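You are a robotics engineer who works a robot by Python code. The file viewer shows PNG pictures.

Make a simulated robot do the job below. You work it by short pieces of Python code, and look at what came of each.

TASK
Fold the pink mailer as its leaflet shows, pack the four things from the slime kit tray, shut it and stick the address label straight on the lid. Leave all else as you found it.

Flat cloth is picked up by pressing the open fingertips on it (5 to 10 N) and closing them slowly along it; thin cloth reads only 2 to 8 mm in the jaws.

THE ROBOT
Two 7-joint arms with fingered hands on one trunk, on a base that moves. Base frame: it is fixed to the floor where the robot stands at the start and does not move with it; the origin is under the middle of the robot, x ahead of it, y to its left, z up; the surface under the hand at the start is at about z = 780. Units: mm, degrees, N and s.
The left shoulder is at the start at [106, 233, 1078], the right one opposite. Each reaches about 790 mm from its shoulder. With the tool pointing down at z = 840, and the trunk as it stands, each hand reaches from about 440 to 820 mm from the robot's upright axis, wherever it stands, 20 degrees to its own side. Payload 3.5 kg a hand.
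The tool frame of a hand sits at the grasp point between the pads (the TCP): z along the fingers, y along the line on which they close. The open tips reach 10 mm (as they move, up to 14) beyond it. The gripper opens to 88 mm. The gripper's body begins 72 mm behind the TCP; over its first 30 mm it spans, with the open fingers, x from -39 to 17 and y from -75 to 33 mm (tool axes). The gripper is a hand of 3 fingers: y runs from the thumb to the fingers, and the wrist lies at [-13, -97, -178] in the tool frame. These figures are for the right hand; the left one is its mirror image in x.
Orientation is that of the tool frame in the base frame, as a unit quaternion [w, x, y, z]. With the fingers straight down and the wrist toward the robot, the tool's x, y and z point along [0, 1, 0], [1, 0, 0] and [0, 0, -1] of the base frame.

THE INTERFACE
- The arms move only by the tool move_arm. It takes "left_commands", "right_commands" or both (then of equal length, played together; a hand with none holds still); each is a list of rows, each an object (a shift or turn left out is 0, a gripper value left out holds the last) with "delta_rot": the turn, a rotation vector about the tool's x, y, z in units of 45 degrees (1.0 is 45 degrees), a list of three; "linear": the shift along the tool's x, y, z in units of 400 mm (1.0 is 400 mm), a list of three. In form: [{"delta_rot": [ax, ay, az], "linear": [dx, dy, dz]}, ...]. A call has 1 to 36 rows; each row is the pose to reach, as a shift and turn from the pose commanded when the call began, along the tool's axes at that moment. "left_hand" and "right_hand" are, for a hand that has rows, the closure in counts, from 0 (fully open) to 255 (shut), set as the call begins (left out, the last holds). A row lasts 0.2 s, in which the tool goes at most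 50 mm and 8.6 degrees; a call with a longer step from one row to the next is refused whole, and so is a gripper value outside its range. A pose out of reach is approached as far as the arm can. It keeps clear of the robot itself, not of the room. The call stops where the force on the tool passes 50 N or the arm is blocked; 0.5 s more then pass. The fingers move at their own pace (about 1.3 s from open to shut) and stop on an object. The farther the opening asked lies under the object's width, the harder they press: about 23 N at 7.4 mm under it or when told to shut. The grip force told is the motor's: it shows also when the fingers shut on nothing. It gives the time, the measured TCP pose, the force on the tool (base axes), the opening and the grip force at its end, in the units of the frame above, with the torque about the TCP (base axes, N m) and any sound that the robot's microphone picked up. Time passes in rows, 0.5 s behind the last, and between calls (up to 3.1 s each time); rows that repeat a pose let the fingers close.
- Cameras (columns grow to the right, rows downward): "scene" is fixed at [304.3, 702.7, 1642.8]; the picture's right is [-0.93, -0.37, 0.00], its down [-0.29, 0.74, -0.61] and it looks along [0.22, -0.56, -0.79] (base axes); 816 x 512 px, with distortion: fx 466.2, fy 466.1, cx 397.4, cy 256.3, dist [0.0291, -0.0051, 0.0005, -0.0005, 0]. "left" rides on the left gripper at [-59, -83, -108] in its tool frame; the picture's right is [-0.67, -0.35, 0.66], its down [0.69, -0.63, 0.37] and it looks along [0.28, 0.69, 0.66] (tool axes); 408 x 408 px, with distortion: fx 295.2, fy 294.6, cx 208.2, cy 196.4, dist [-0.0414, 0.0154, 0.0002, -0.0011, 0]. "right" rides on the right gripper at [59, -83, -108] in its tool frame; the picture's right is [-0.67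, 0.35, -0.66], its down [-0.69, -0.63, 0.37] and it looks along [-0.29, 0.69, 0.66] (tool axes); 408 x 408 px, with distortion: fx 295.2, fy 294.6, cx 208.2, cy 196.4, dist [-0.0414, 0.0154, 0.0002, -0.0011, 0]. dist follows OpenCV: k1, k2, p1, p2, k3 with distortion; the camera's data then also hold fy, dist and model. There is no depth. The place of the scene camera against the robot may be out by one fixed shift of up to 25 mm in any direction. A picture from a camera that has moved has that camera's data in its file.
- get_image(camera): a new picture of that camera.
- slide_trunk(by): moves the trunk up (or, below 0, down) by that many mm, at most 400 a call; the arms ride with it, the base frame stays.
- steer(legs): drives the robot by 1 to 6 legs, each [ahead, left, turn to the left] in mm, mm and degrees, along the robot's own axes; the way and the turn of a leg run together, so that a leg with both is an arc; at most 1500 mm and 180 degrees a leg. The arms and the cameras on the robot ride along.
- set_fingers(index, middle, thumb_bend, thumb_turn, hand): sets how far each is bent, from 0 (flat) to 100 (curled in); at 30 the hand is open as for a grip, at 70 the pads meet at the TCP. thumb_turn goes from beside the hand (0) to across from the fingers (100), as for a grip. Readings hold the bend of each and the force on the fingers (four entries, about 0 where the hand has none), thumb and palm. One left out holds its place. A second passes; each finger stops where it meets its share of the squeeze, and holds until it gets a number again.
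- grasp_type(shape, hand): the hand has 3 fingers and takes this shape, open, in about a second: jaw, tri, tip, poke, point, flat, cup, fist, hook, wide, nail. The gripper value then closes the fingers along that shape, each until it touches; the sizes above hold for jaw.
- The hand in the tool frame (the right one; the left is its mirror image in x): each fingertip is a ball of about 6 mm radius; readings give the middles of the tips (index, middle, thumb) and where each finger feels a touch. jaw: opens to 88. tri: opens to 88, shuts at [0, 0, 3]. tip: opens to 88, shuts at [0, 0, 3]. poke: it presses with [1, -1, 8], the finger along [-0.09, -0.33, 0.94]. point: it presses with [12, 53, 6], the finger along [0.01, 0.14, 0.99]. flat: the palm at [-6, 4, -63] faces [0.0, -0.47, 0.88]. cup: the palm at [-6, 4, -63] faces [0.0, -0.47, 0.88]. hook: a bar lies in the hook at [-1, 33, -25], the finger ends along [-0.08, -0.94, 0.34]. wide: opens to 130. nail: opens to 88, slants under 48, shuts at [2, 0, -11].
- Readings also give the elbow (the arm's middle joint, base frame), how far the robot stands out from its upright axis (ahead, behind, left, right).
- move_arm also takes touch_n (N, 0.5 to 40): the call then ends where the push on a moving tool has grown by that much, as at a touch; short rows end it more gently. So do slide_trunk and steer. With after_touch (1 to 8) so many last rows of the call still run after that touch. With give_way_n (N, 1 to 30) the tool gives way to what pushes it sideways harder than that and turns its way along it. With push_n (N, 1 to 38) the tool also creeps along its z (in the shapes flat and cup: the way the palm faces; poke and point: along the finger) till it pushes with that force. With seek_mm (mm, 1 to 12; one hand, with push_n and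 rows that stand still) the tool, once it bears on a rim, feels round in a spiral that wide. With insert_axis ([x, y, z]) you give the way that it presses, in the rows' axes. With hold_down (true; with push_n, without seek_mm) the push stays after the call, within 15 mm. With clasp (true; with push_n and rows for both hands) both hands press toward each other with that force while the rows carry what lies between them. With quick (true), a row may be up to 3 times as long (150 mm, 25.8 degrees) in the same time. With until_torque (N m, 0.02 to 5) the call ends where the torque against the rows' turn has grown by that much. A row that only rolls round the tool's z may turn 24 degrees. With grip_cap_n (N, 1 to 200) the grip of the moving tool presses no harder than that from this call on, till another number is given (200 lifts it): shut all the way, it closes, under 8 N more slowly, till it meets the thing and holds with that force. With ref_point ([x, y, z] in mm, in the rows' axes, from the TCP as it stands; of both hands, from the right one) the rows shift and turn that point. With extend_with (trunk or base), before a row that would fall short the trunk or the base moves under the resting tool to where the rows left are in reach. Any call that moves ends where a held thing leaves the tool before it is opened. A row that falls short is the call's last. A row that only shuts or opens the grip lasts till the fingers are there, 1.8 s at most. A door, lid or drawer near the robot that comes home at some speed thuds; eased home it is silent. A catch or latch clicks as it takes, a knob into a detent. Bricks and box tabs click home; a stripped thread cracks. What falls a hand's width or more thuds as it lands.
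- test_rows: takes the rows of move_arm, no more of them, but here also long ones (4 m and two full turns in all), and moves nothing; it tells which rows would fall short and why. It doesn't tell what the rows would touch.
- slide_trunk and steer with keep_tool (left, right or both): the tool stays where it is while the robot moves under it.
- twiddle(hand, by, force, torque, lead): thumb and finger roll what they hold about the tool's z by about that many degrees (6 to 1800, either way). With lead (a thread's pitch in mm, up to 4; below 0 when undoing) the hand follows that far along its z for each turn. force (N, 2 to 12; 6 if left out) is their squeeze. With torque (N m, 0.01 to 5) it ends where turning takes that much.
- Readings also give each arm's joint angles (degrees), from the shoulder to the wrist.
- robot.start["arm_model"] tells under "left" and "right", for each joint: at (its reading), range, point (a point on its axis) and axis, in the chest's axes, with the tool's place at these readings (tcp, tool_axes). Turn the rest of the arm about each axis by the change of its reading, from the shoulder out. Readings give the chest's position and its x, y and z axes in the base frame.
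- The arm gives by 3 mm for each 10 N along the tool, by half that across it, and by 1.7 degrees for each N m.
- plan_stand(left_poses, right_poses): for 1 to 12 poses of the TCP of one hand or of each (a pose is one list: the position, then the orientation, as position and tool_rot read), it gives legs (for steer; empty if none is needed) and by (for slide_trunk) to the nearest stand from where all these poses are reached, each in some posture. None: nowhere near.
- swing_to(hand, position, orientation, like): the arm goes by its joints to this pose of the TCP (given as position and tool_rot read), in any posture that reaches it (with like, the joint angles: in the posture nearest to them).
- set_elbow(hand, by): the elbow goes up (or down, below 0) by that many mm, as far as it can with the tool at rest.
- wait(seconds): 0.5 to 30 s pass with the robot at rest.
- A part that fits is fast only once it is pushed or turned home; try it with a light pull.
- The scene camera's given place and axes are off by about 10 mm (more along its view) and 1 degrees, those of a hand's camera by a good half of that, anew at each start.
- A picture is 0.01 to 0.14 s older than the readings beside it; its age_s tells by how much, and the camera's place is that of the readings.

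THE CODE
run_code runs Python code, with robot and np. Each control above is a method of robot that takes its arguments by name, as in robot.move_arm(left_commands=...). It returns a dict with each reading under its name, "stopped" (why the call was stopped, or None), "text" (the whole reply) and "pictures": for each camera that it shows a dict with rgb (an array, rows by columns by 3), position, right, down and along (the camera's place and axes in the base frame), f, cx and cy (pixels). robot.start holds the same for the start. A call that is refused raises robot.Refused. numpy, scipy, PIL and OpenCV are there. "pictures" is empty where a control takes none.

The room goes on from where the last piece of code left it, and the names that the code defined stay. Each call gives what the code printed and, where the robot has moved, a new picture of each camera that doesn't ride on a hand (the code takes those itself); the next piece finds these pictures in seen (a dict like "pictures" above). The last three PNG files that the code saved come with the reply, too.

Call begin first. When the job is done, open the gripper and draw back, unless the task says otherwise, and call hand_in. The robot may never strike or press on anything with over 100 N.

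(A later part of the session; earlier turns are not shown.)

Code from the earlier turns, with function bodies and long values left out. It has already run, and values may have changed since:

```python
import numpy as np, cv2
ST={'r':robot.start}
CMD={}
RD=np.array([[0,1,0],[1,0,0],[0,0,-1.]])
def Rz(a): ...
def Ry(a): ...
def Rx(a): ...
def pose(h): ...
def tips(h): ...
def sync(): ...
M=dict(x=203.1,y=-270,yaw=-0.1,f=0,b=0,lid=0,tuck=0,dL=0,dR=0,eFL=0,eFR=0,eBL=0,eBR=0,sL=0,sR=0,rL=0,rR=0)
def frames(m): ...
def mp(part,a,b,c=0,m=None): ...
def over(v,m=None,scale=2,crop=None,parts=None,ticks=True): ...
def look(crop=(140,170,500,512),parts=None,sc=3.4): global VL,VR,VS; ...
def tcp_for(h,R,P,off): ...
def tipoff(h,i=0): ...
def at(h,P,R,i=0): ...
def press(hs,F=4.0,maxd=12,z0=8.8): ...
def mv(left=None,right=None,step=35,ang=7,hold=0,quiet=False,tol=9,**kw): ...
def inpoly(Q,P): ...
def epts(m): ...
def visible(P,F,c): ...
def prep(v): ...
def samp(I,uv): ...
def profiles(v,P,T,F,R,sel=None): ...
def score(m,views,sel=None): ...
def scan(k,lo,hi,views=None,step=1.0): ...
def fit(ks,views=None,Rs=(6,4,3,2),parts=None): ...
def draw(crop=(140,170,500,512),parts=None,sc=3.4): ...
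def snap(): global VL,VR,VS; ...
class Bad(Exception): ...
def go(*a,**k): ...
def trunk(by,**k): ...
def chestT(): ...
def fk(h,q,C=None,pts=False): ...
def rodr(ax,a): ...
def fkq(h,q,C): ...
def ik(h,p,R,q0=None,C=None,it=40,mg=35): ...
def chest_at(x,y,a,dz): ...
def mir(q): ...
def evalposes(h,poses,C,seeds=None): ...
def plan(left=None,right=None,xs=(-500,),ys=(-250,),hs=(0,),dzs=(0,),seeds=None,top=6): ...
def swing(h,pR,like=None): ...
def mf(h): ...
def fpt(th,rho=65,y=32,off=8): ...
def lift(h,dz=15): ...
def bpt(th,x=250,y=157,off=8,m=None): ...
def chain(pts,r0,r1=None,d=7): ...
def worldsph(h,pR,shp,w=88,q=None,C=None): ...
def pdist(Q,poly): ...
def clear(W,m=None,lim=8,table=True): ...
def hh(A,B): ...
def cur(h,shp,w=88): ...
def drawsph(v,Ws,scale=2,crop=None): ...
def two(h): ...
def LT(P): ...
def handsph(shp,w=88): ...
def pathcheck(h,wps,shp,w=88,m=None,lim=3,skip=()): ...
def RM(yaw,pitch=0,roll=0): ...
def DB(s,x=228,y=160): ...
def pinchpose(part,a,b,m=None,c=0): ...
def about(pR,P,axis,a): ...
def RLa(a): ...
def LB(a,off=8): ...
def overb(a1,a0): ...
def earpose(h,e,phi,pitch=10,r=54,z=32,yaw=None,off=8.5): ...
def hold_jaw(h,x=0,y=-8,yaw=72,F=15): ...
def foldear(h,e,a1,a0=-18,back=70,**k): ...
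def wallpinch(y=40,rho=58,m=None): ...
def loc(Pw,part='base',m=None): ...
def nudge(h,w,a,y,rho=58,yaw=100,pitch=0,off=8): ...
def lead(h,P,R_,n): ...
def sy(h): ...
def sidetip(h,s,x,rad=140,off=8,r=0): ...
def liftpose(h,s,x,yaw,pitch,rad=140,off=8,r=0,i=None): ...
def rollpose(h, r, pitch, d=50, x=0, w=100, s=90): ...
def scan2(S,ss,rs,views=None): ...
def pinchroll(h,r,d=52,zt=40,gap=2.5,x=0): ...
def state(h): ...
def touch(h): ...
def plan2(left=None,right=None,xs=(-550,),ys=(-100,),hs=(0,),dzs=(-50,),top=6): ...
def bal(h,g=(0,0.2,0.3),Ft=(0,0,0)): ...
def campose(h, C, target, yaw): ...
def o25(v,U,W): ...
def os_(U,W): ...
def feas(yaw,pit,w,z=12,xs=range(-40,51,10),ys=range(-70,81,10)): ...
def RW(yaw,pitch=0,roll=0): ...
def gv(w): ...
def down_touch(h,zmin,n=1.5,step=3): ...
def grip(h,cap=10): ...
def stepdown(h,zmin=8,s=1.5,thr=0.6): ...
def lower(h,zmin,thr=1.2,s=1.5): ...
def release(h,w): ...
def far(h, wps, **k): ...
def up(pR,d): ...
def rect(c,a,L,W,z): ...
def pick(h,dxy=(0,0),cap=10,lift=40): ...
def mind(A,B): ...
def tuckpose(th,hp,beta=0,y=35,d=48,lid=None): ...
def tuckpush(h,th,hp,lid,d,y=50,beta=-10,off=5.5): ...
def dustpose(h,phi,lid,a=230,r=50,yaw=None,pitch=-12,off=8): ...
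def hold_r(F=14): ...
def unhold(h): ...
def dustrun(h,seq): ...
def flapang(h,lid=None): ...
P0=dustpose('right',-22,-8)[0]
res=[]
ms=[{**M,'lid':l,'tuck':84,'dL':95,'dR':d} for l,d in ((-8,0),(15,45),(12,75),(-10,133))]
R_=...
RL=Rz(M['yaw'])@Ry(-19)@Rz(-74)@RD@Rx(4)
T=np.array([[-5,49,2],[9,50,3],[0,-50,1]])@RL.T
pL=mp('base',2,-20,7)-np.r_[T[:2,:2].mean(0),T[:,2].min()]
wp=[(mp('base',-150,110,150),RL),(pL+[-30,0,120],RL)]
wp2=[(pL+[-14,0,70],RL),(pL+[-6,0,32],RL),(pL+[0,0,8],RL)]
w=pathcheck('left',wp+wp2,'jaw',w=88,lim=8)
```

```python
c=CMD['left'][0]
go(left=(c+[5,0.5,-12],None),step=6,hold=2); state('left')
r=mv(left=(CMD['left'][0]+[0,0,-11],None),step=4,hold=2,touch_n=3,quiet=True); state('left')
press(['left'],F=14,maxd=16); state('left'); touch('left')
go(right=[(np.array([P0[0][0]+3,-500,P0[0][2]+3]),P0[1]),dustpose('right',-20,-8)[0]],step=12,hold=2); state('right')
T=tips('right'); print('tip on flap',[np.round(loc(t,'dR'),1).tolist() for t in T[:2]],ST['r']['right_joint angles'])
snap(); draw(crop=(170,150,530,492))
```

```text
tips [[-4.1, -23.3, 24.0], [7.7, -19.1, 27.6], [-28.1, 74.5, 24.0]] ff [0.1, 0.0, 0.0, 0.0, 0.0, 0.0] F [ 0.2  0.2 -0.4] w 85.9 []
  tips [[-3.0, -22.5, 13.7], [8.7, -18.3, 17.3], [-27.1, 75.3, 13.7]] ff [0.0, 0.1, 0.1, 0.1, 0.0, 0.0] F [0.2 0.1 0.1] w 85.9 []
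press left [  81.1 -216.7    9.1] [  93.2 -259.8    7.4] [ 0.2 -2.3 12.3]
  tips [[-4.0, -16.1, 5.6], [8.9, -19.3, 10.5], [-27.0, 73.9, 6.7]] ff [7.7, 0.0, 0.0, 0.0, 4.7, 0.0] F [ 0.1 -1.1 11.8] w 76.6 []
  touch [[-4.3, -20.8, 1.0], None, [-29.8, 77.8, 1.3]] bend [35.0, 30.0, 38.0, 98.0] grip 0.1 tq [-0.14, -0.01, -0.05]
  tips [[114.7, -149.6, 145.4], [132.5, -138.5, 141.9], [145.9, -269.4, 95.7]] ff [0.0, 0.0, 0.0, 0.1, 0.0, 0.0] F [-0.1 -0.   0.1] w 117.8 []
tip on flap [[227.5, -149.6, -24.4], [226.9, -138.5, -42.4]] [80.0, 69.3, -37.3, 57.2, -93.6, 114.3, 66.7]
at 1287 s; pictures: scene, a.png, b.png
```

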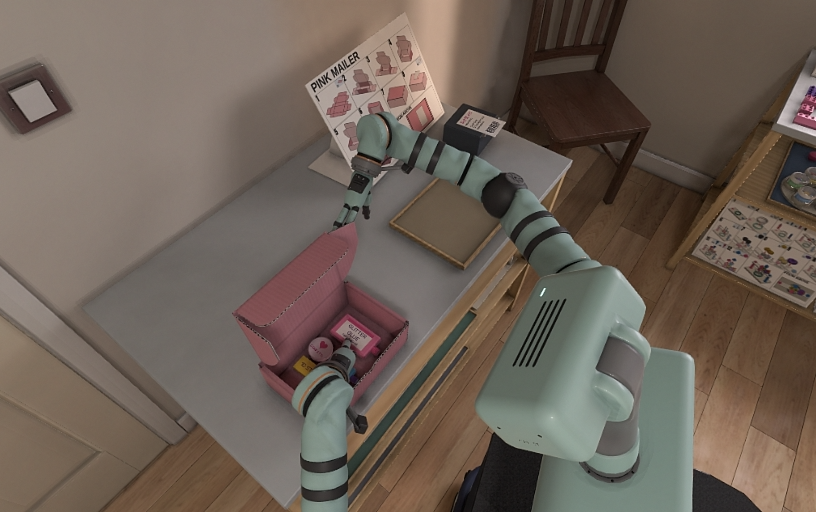

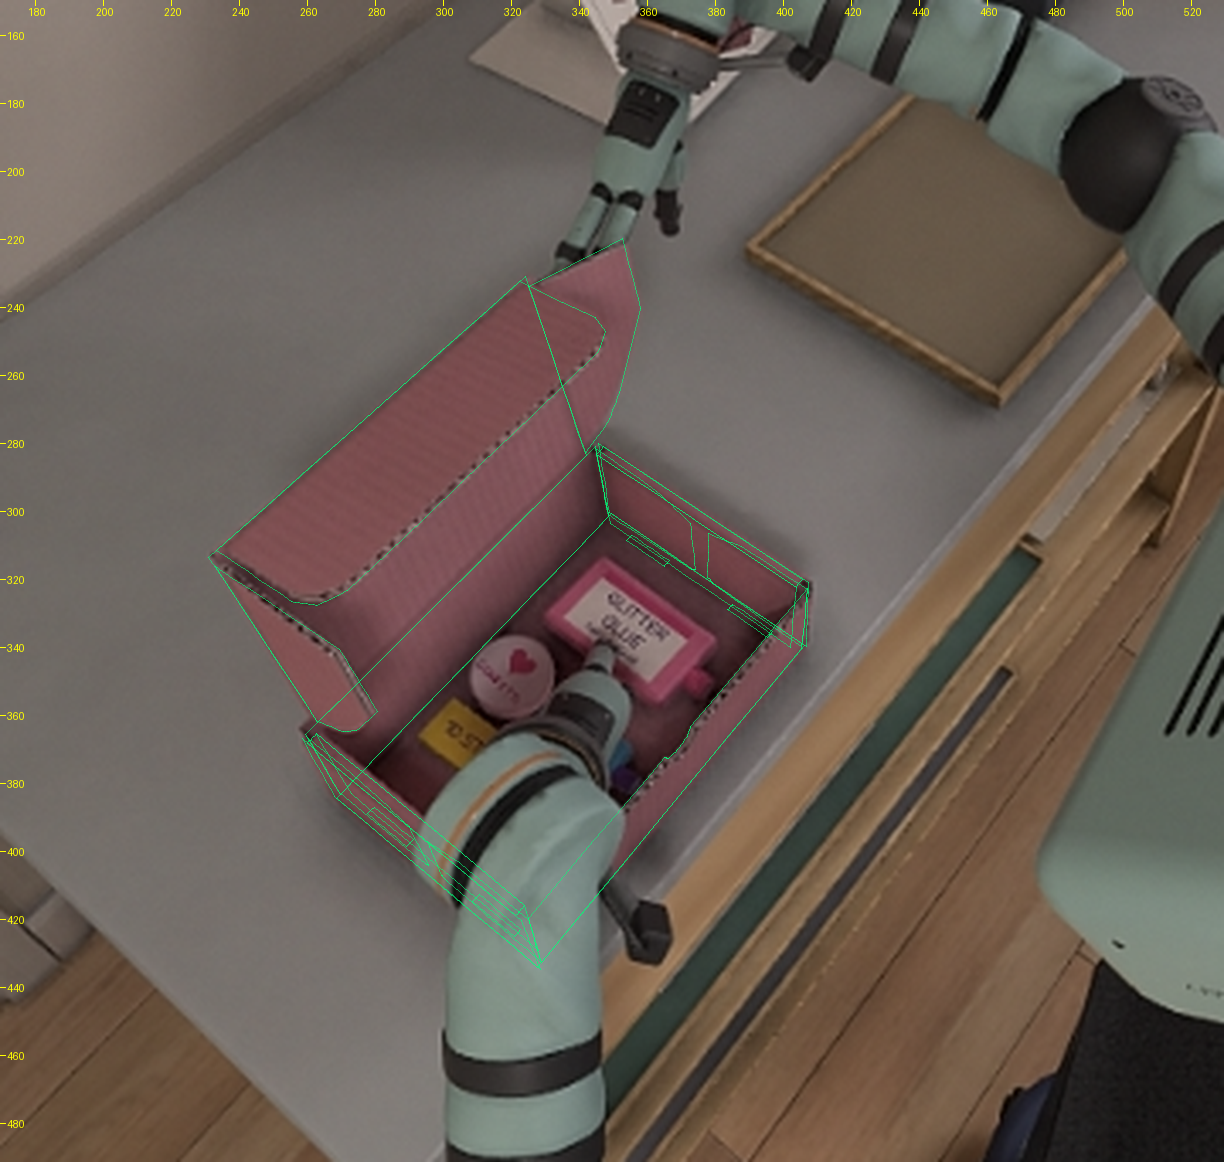

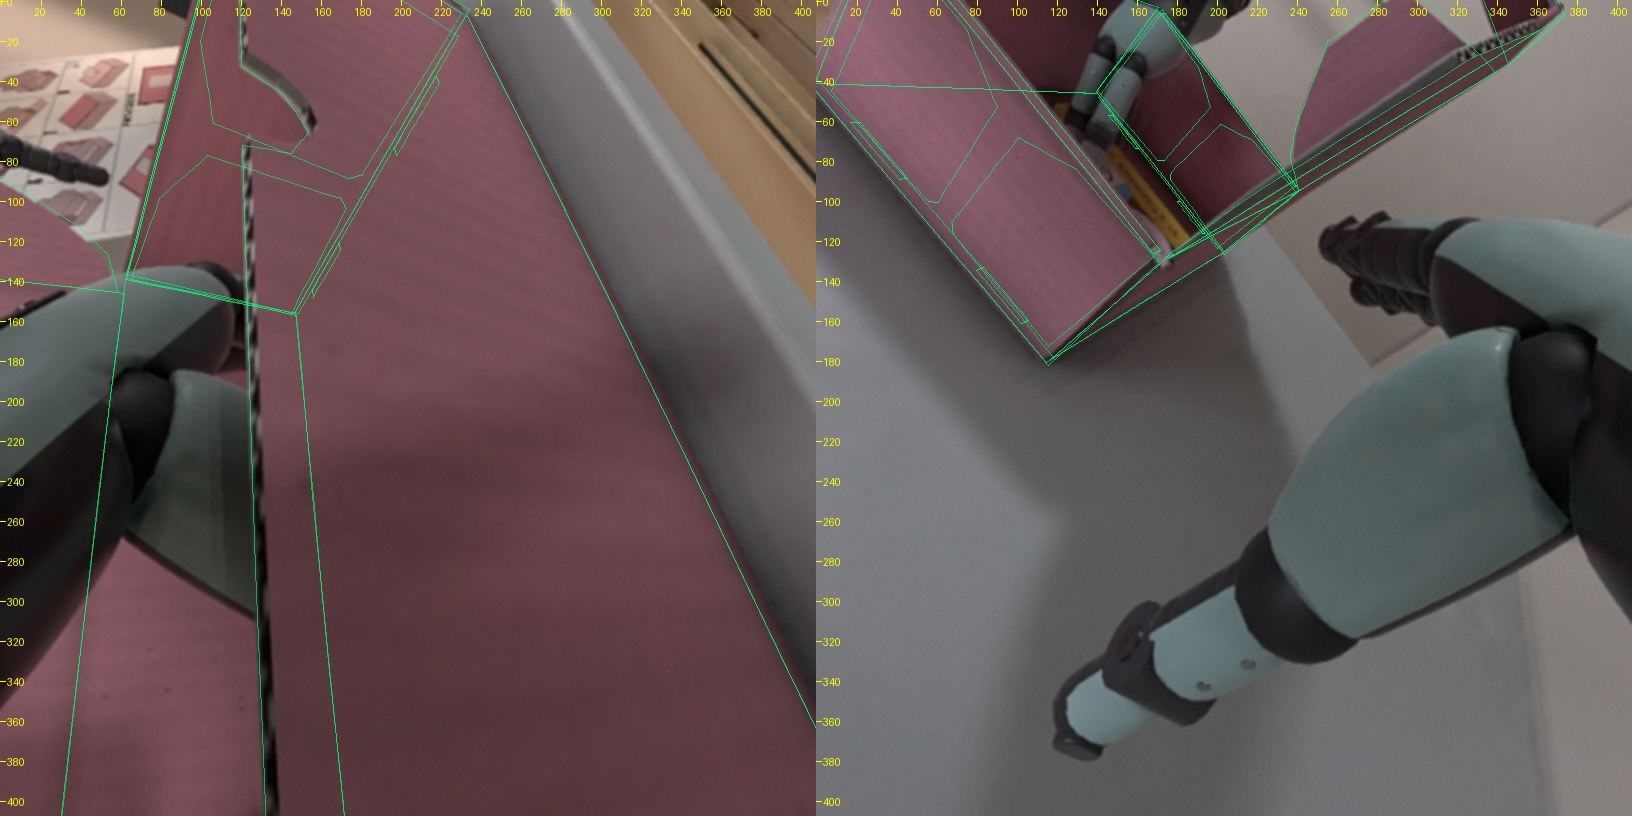

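```python
dustrun('right',[(0,-8),(4,-2),(12,4),(24,8),(36,10)]); flapang('right'); state('left')
```

```text
tips [[51.2, -151.4, 150.0], [63.5, -141.0, 144.5], [65.6, -272.8, 97.9]] ff [2.0, 0.1, 0.0, 0.0, 0.1, 0.0] F [ 1.6 -0.9  0.1] w 118.1 []
scan lid [(15.0, 97.8), (-8.0, -48.2)]
scan dR [(30.0, 18.3), (11.0, 7.4), (56.0, 2.7)]
fit {'lid': (14.5, 0.1), 'tuck': (79.8, 0.8), 'dR': (30.8, 0.3)} n 911 med 0.34
fit {'x': (94.9, 0.1), 'y': (-244.1, 0.2), 'yaw': (0.8, 0.1), 'lid': (13.6, 0.1), 'tuck': (81.0, 0.8), 'dR': (30.1, 0.4)} n 994 med 0.16
tip on flap [[231.2, -150.3, -12.9], [223.2, -135.8, -17.1]]
flap from touch [(np.float64(23.5), np.float64(38.3), np.float64(232.1))]
  tips [[-4.3, -13.6, 5.6], [9.4, -17.4, 11.5], [-27.4, 73.3, 6.9]] ff [8.9, 0.0, 0.1, 0.0, 3.8, 0.0] F [ 1.7 -0.8 12.5] w 75.2 []
at 1293 s; pictures: scene, a.png, b.png
```

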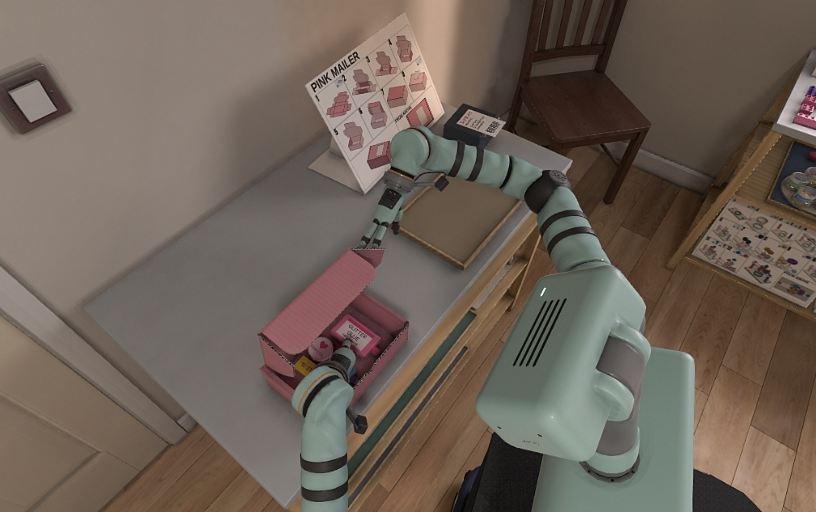

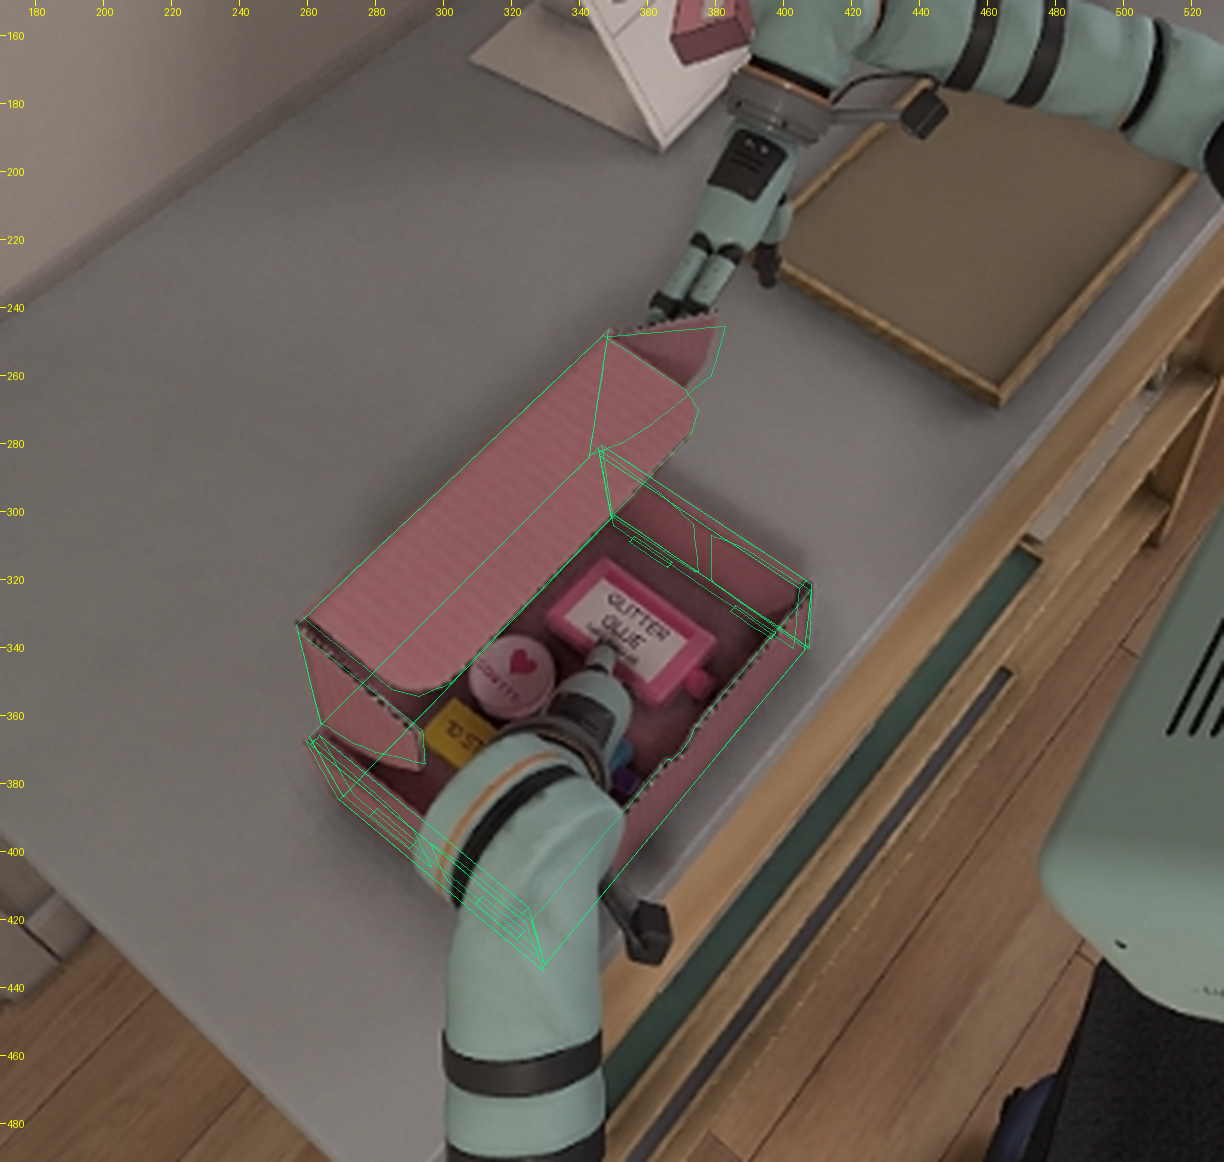

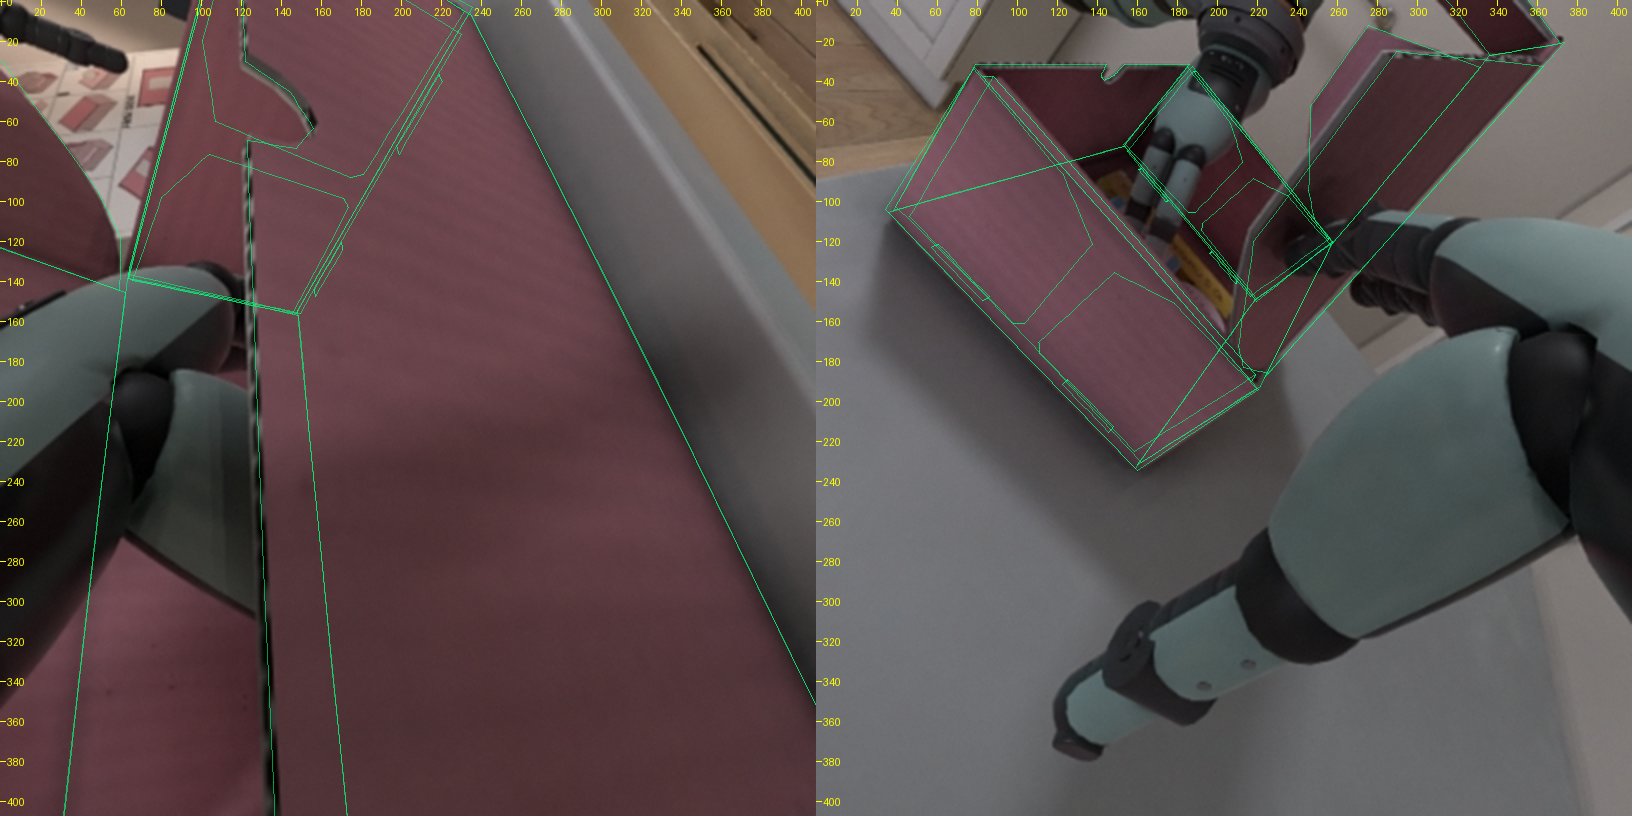

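```python
M['x']=96.3
dustrun('right',[(34,14),(45,14),(57,13),(70,11)]); flapang('right'); state('left')
```

```text
tips [[3.2, -139.4, 144.0], [30.5, -129.3, 145.8], [13.9, -262.2, 95.5]] ff [0.0, 2.1, 0.0, 0.0, 0.0, 0.0] F [ 0.2 -1.5 -0.2] w 116.5 []
scan lid [(8.0, 78.7)]
scan dR [(75.0, 8.9), (80.0, 7.2), (45.0, -3.3)]
fit {'lid': (6.9, 0.1), 'tuck': (83.2, 0.8), 'dR': (75.8, 0.8)} n 975 med 0.33
fit {'x': (94.3, 0.1), 'y': (-243.6, 0.2), 'yaw': (0.7, 0.1), 'lid': (6.2, 0.1), 'tuck': (78.9, 0.8), 'dR': (75.8, 0.7)} n 1011 med 0.11
tip on flap [[227.3, -181.6, -14.6], [226.7, -152.5, -11.4]]
flap from touch [(np.float64(72.1), np.float64(46.5), np.float64(228.3))]
  tips [[-2.5, -15.1, 7.3], [11.1, -18.9, 13.2], [-25.5, 71.2, 10.7]] ff [8.3, 0.0, 0.1, 0.0, 4.2, 0.0] F [ 1.1 -1.  11.9] w 74.6 []
at 1299 s; pictures: scene, a.png, b.png
```

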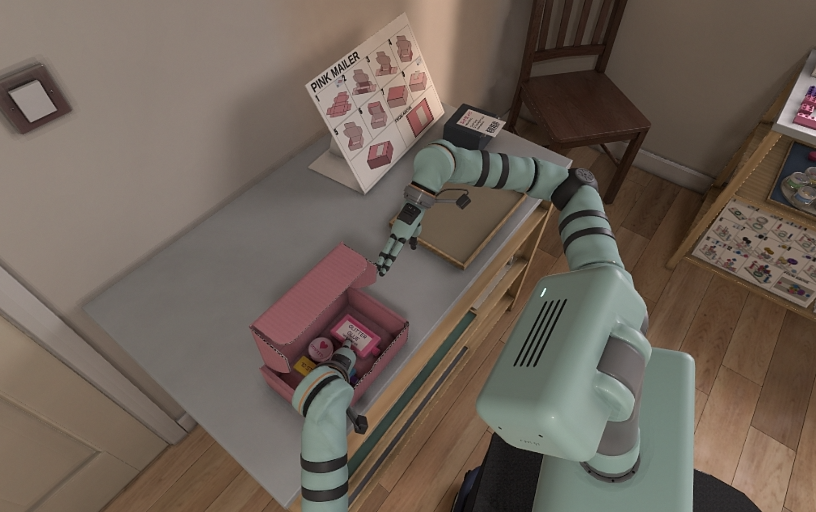

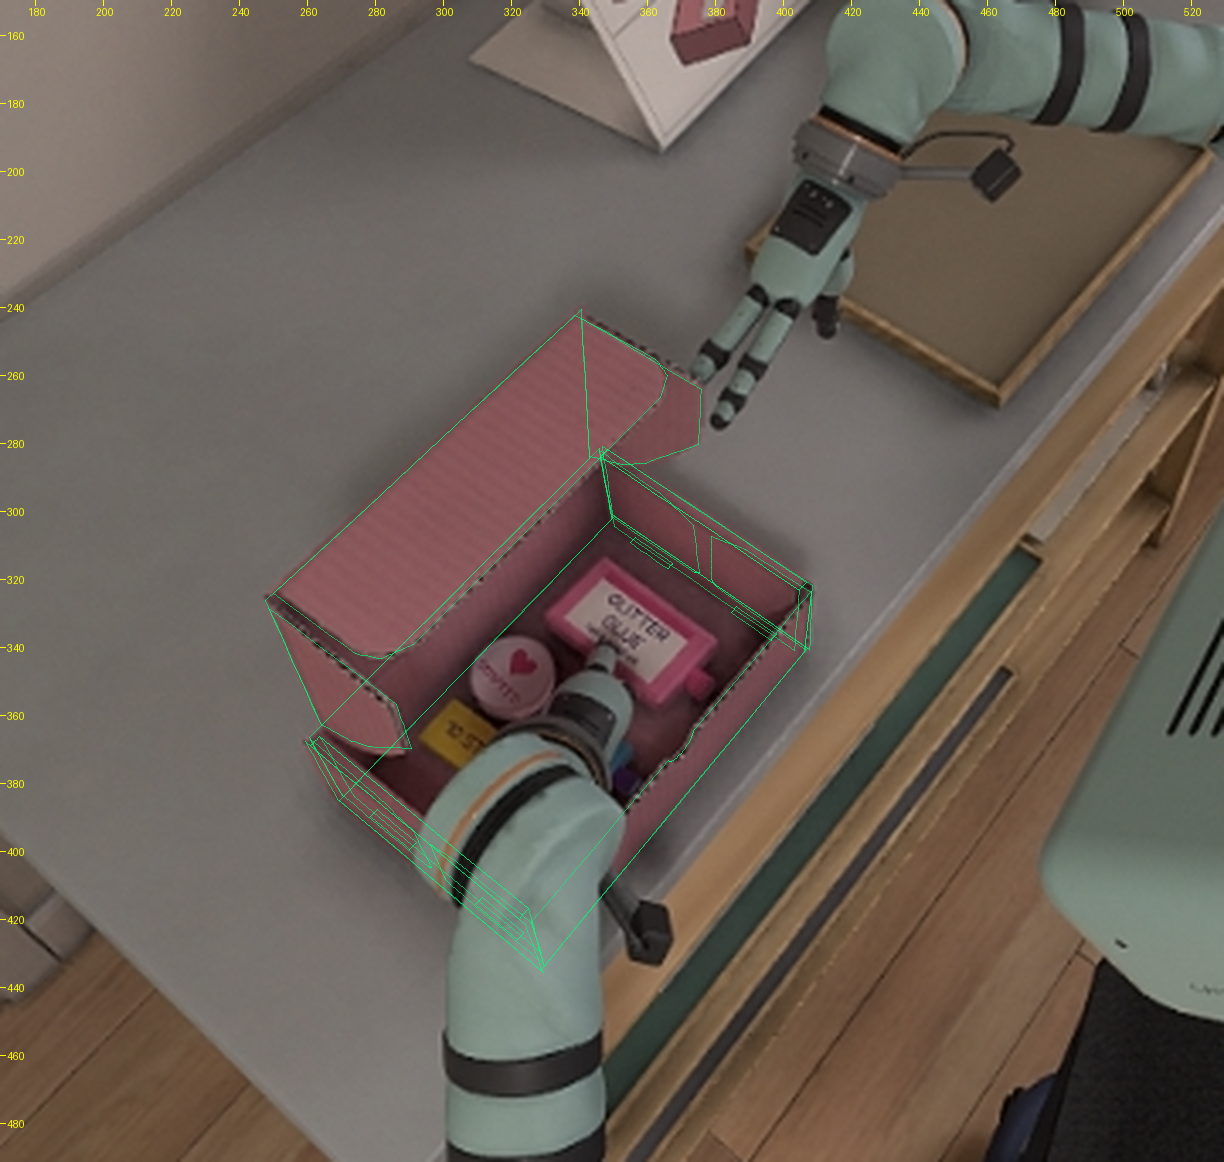

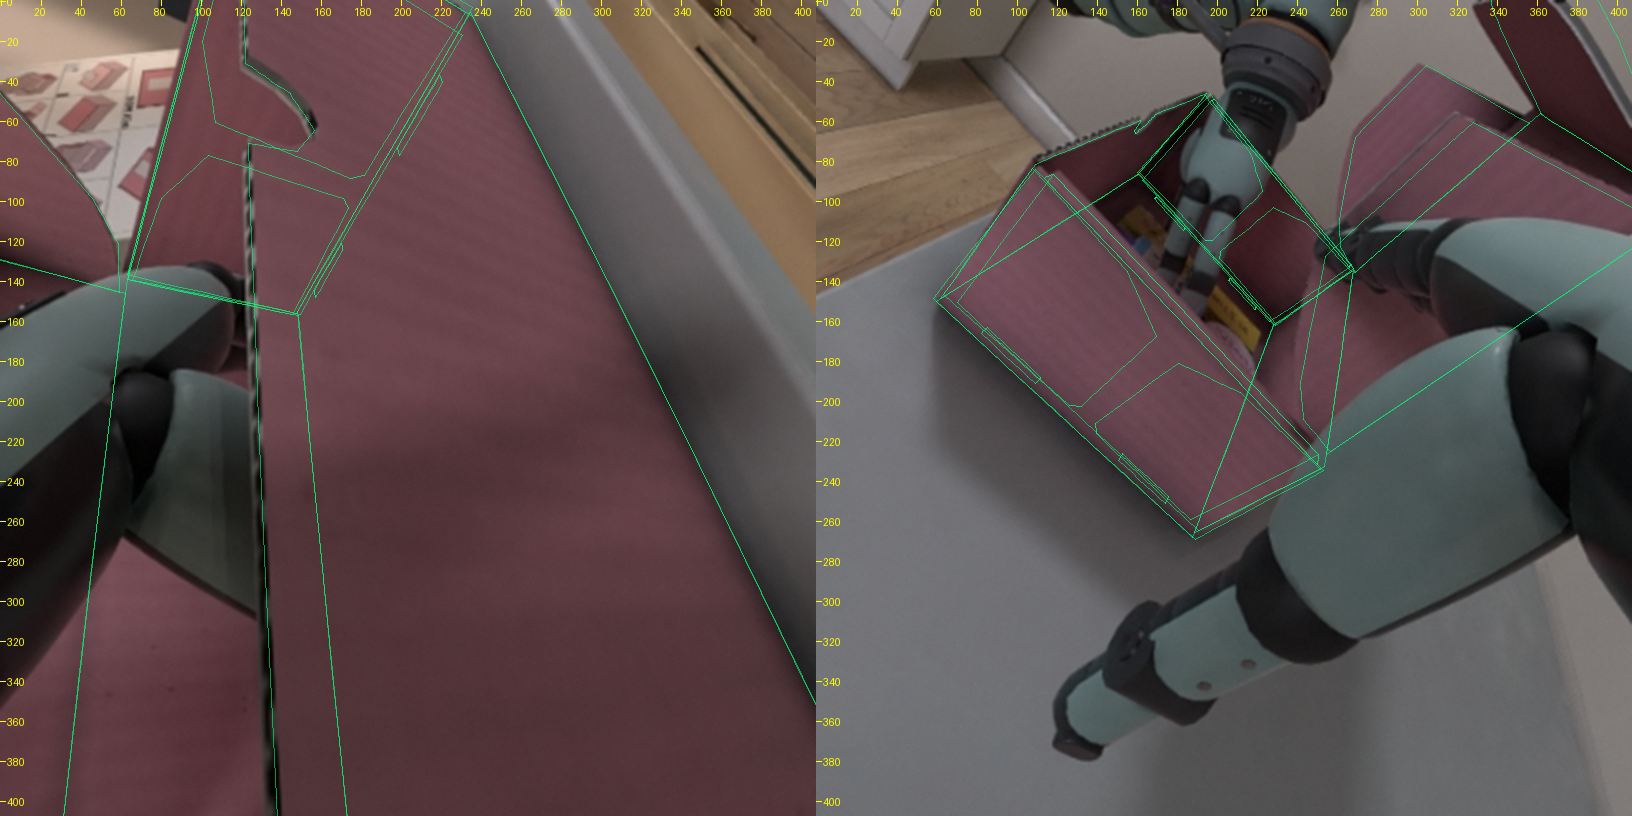

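```python
M['x']=96.0
dustrun('right',[(80,5),(92,1),(104,-3)]); flapang('right'); state('left')
```

```text
tips [[3.0, -108.7, 154.5], [32.7, -110.7, 139.4], [3.3, -232.1, 104.1]] ff [0.0, 1.0, 0.0, 0.0, 0.0, 0.0] F [-0.6 -1.2  0.4] w 118.5 []
scan lid [(4.0, 85.2), (25.0, 3.3)]
scan dR [(98.0, 4.7), (124.0, -0.8), (85.0, -4.8)]
fit {'lid': (3.5, 0.1), 'tuck': (83.2, 0.5), 'dR': (96.7, 0.6)} n 1075 med 0.22
fit {'x': (94.5, 0.1), 'y': (-243.5, 0.1), 'yaw': (0.7, 0.1), 'lid': (2.9, 0.1), 'tuck': (84.6, 0.3), 'dR': (97.0, 0.6)} n 1104 med 0.16
tip on flap [[233.8, -179.7, -9.9], [217.9, -150.4, -8.4]]
flap from touch [(np.float64(96.4), np.float64(45.9), np.float64(217.5))]
  tips [[-3.3, -15.4, 7.2], [10.5, -18.1, 12.3], [-26.2, 72.0, 10.1]] ff [7.8, 0.0, 0.0, 0.1, 4.5, 0.0] F [ 0.5  0.4 12. ] w 74.7 []
at 1304 s; pictures: scene, a.png, b.png
```

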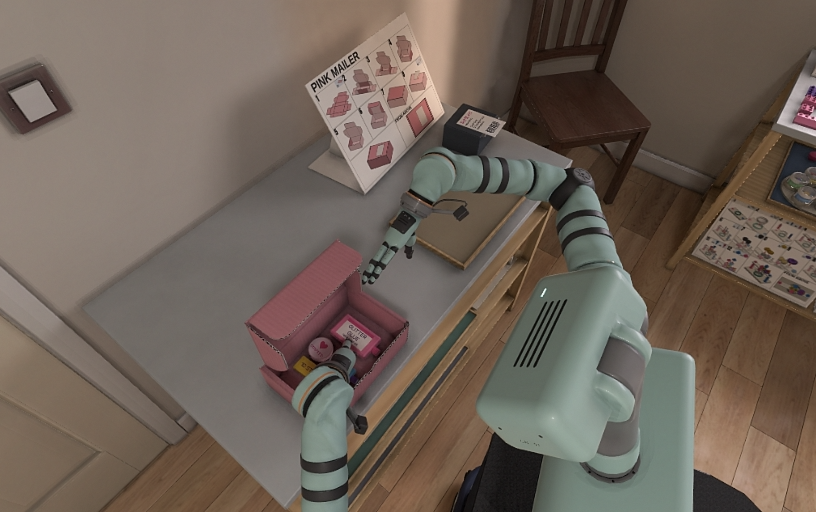

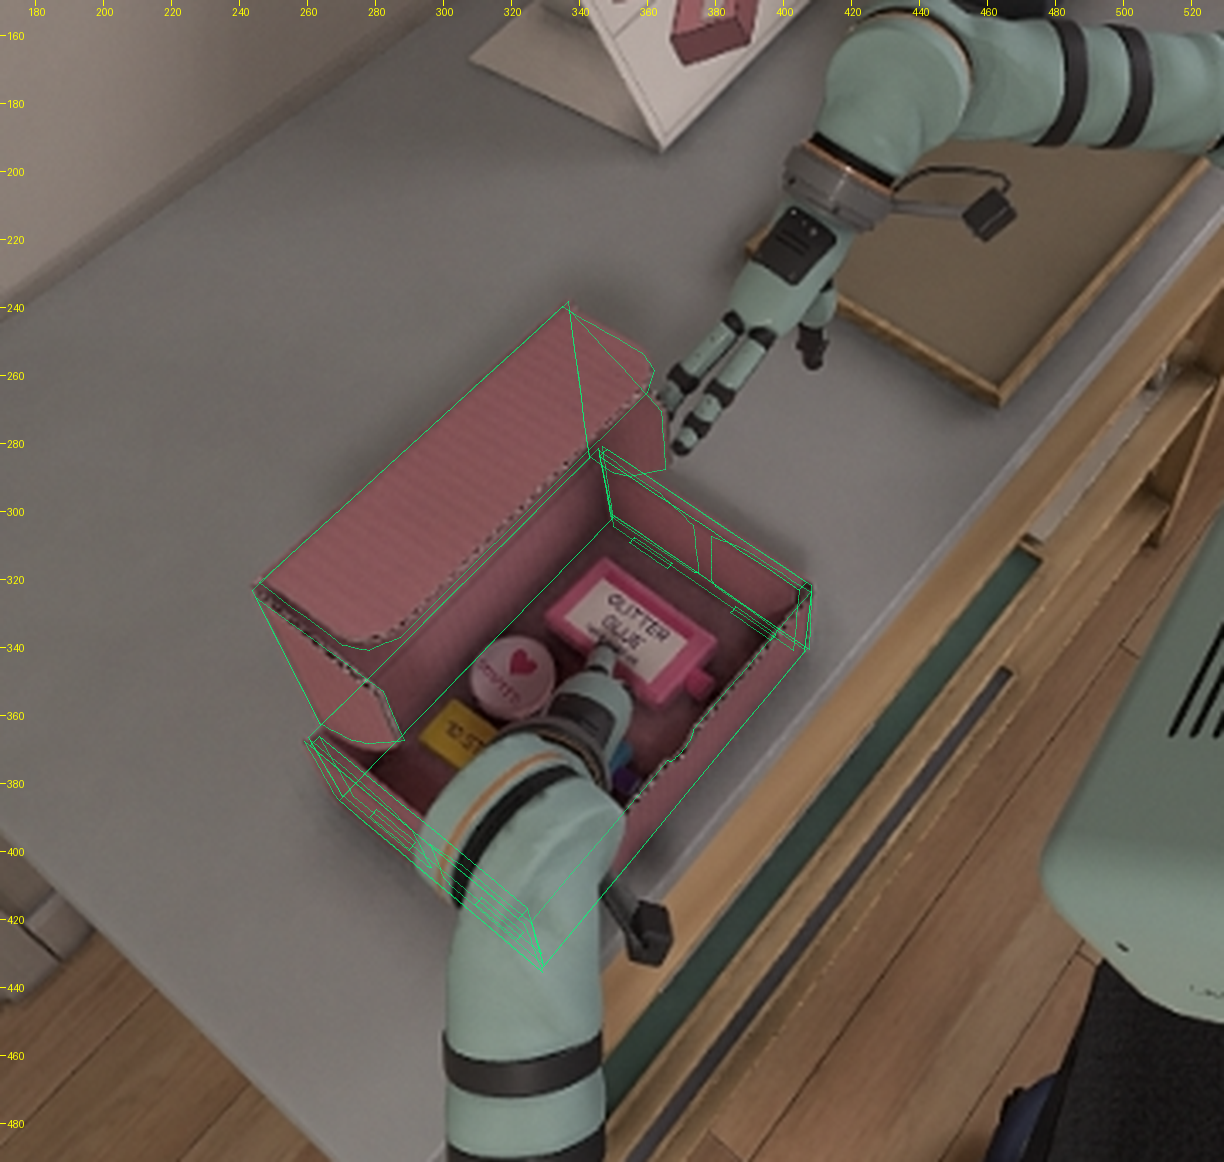

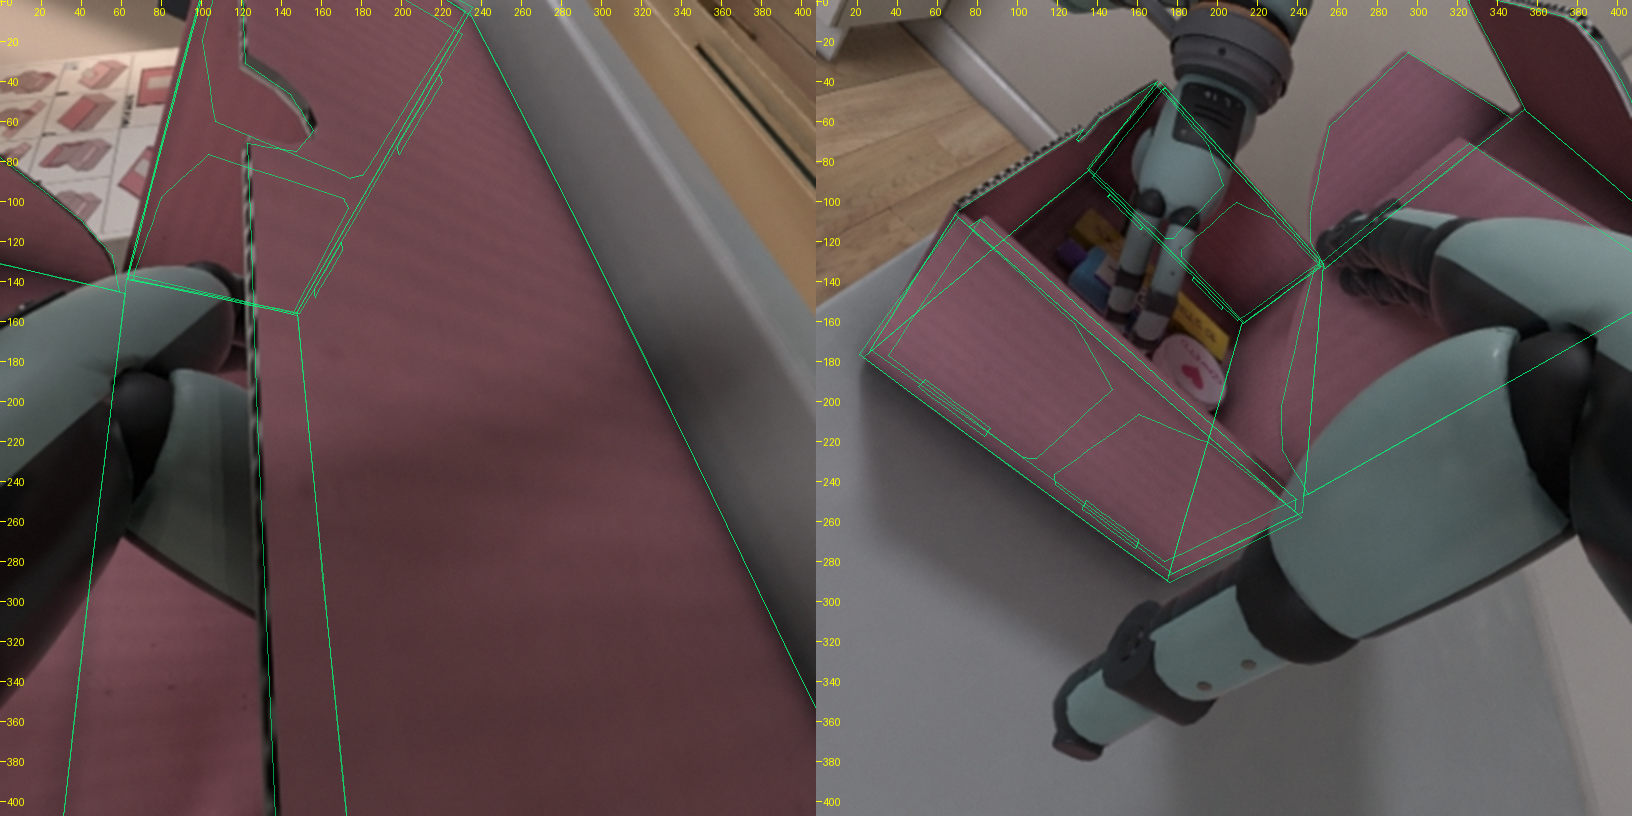

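```python
M['x']=95.5
dustrun('right',[(108,-3),(115,-6),(122,-9)]); flapang('right'); state('left')
```

```text
tips [[15.4, -83.1, 171.3], [41.9, -80.4, 165.7], [7.1, -205.9, 122.5]] ff [0.0, 1.4, 0.0, 0.0, 0.1, 0.0] F [-0.8 -1.1  0.1] w 117.0 []
scan lid [(-7.0, 78.7), (13.0, 10.9), (25.0, -9.8)]
scan dR [(126.0, 6.5), (108.0, -1.5), (97.0, -3.3)]
fit {'lid': (-7.8, 0.1), 'tuck': (87.8, 0.2), 'dR': (124.4, 0.6)} n 1137 med 0.22
fit {'x': (94.9, 0.1), 'y': (-243.5, 0.1), 'yaw': (0.7, 0.1), 'lid': (-8.1, 0.1), 'tuck': (88.0, 0.2), 'dR': (124.6, 0.6)} n 1135 med 0.23
tip on flap [[236.9, -185.6, -23.9], [235.7, -164.9, -6.3]]
flap from touch [(np.float64(127.7), np.float64(56.7), np.float64(238.1))]
  tips [[-4.7, -14.5, 6.8], [9.4, -18.4, 12.3], [-27.7, 72.3, 8.9]] ff [8.3, 0.0, 0.0, 0.0, 4.0, 0.0] F [ 0.8 -0.9 12.1] w 74.8 []
at 1309 s; pictures: scene, a.png, b.png
```

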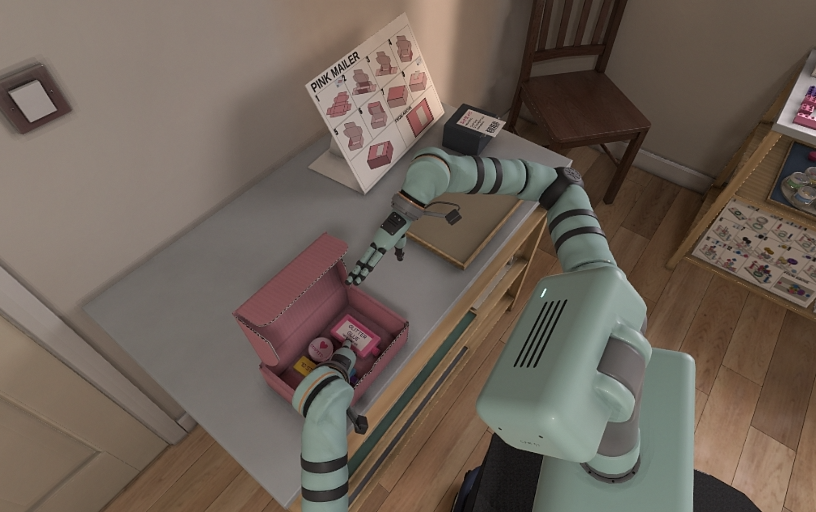

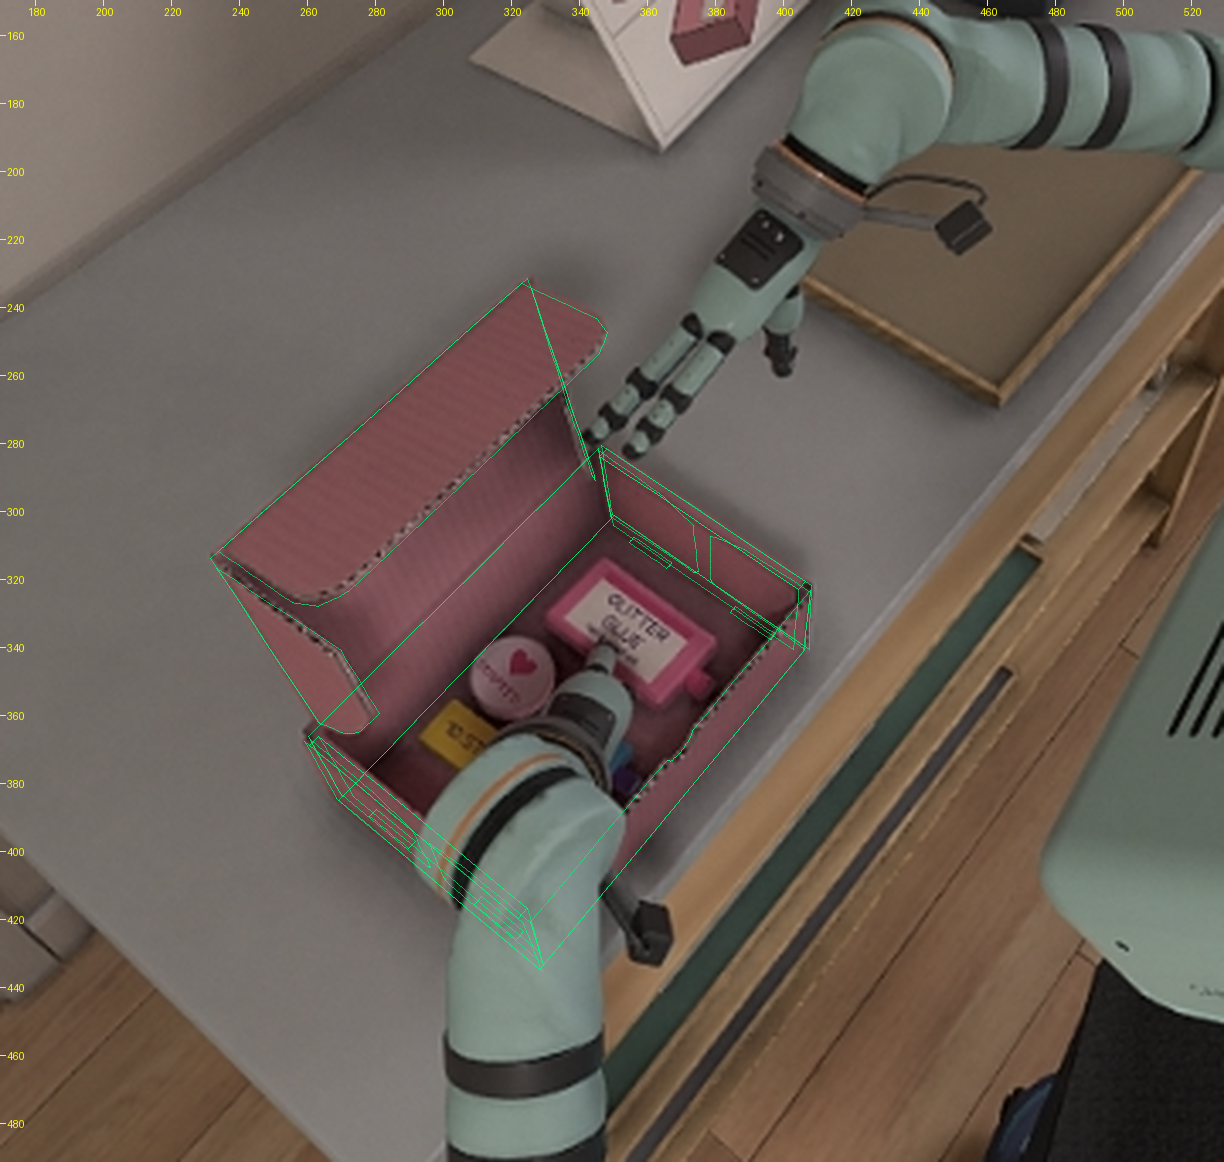

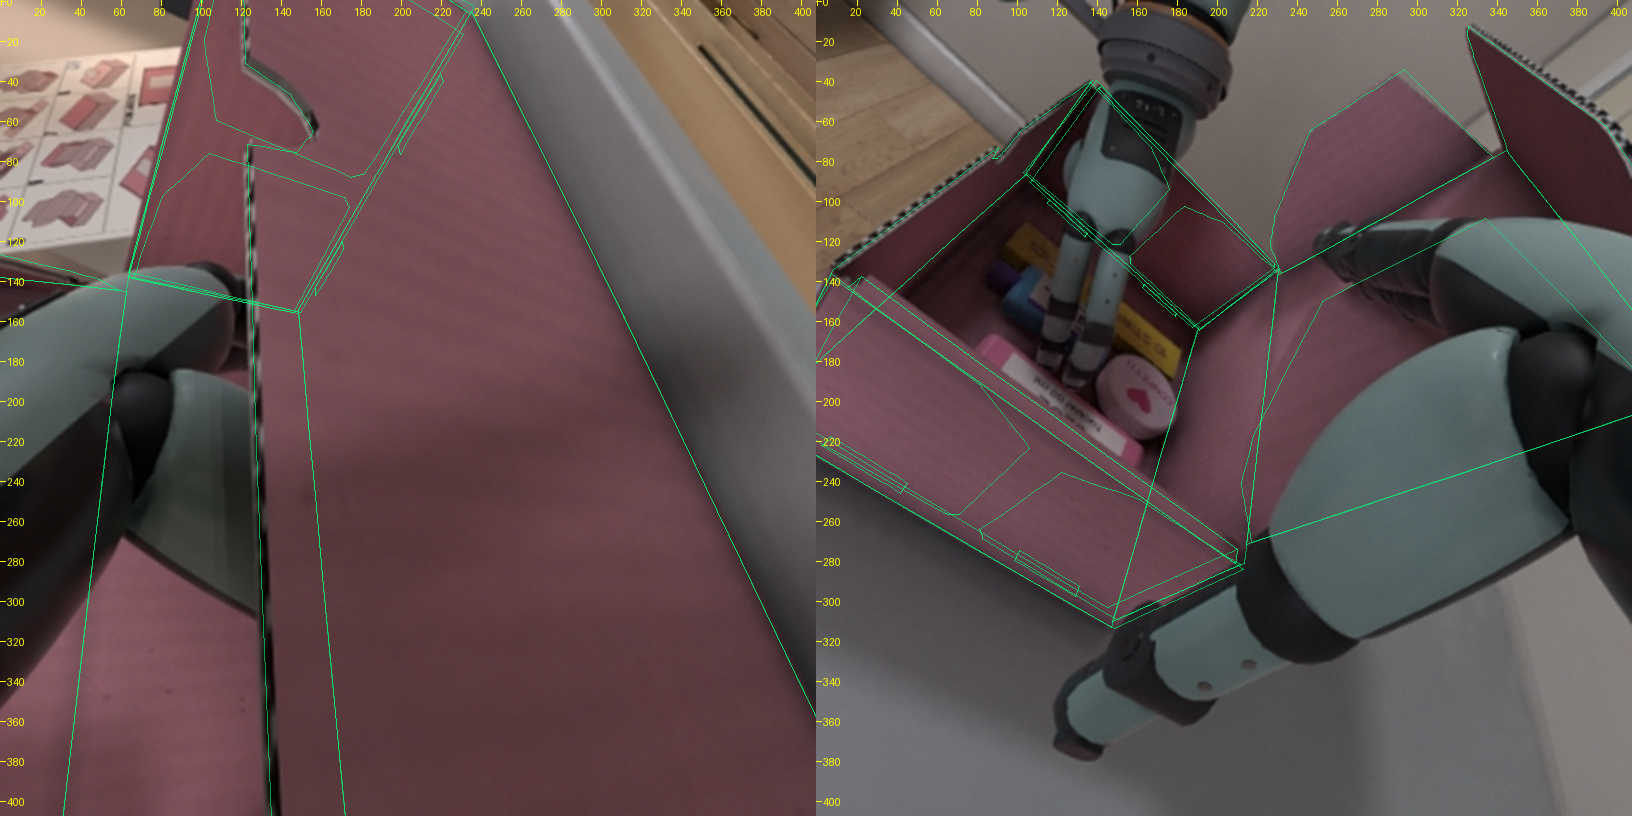

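```python
go(right=(CMD['right'][0]+[8.5,4.5,0],None),step=4,hold=3); state('right')
M['dR']=131; snap(); fit('lid tuck'); fit('dR',Rs=(4,3,2)); flapang('right')
```

```text
tips [[24.8, -77.7, 170.1], [37.4, -67.4, 176.4], [16.5, -200.5, 121.3]] ff [0.0, 1.5, 0.0, 0.1, 0.0, 0.1] F [-1.2 -0.1  0.2] w 117.1 []
fit {'lid': (-13.1, 0.1), 'tuck': (88.8, 0.2)} n 1096 med 0.27
fit {'dR': (124.7, 0.7)} n 1112 med 0.27
flap from touch [(np.float64(82.8), np.float64(66.9), np.float64(258.5))]
at 1314 s; pictures: scene
```

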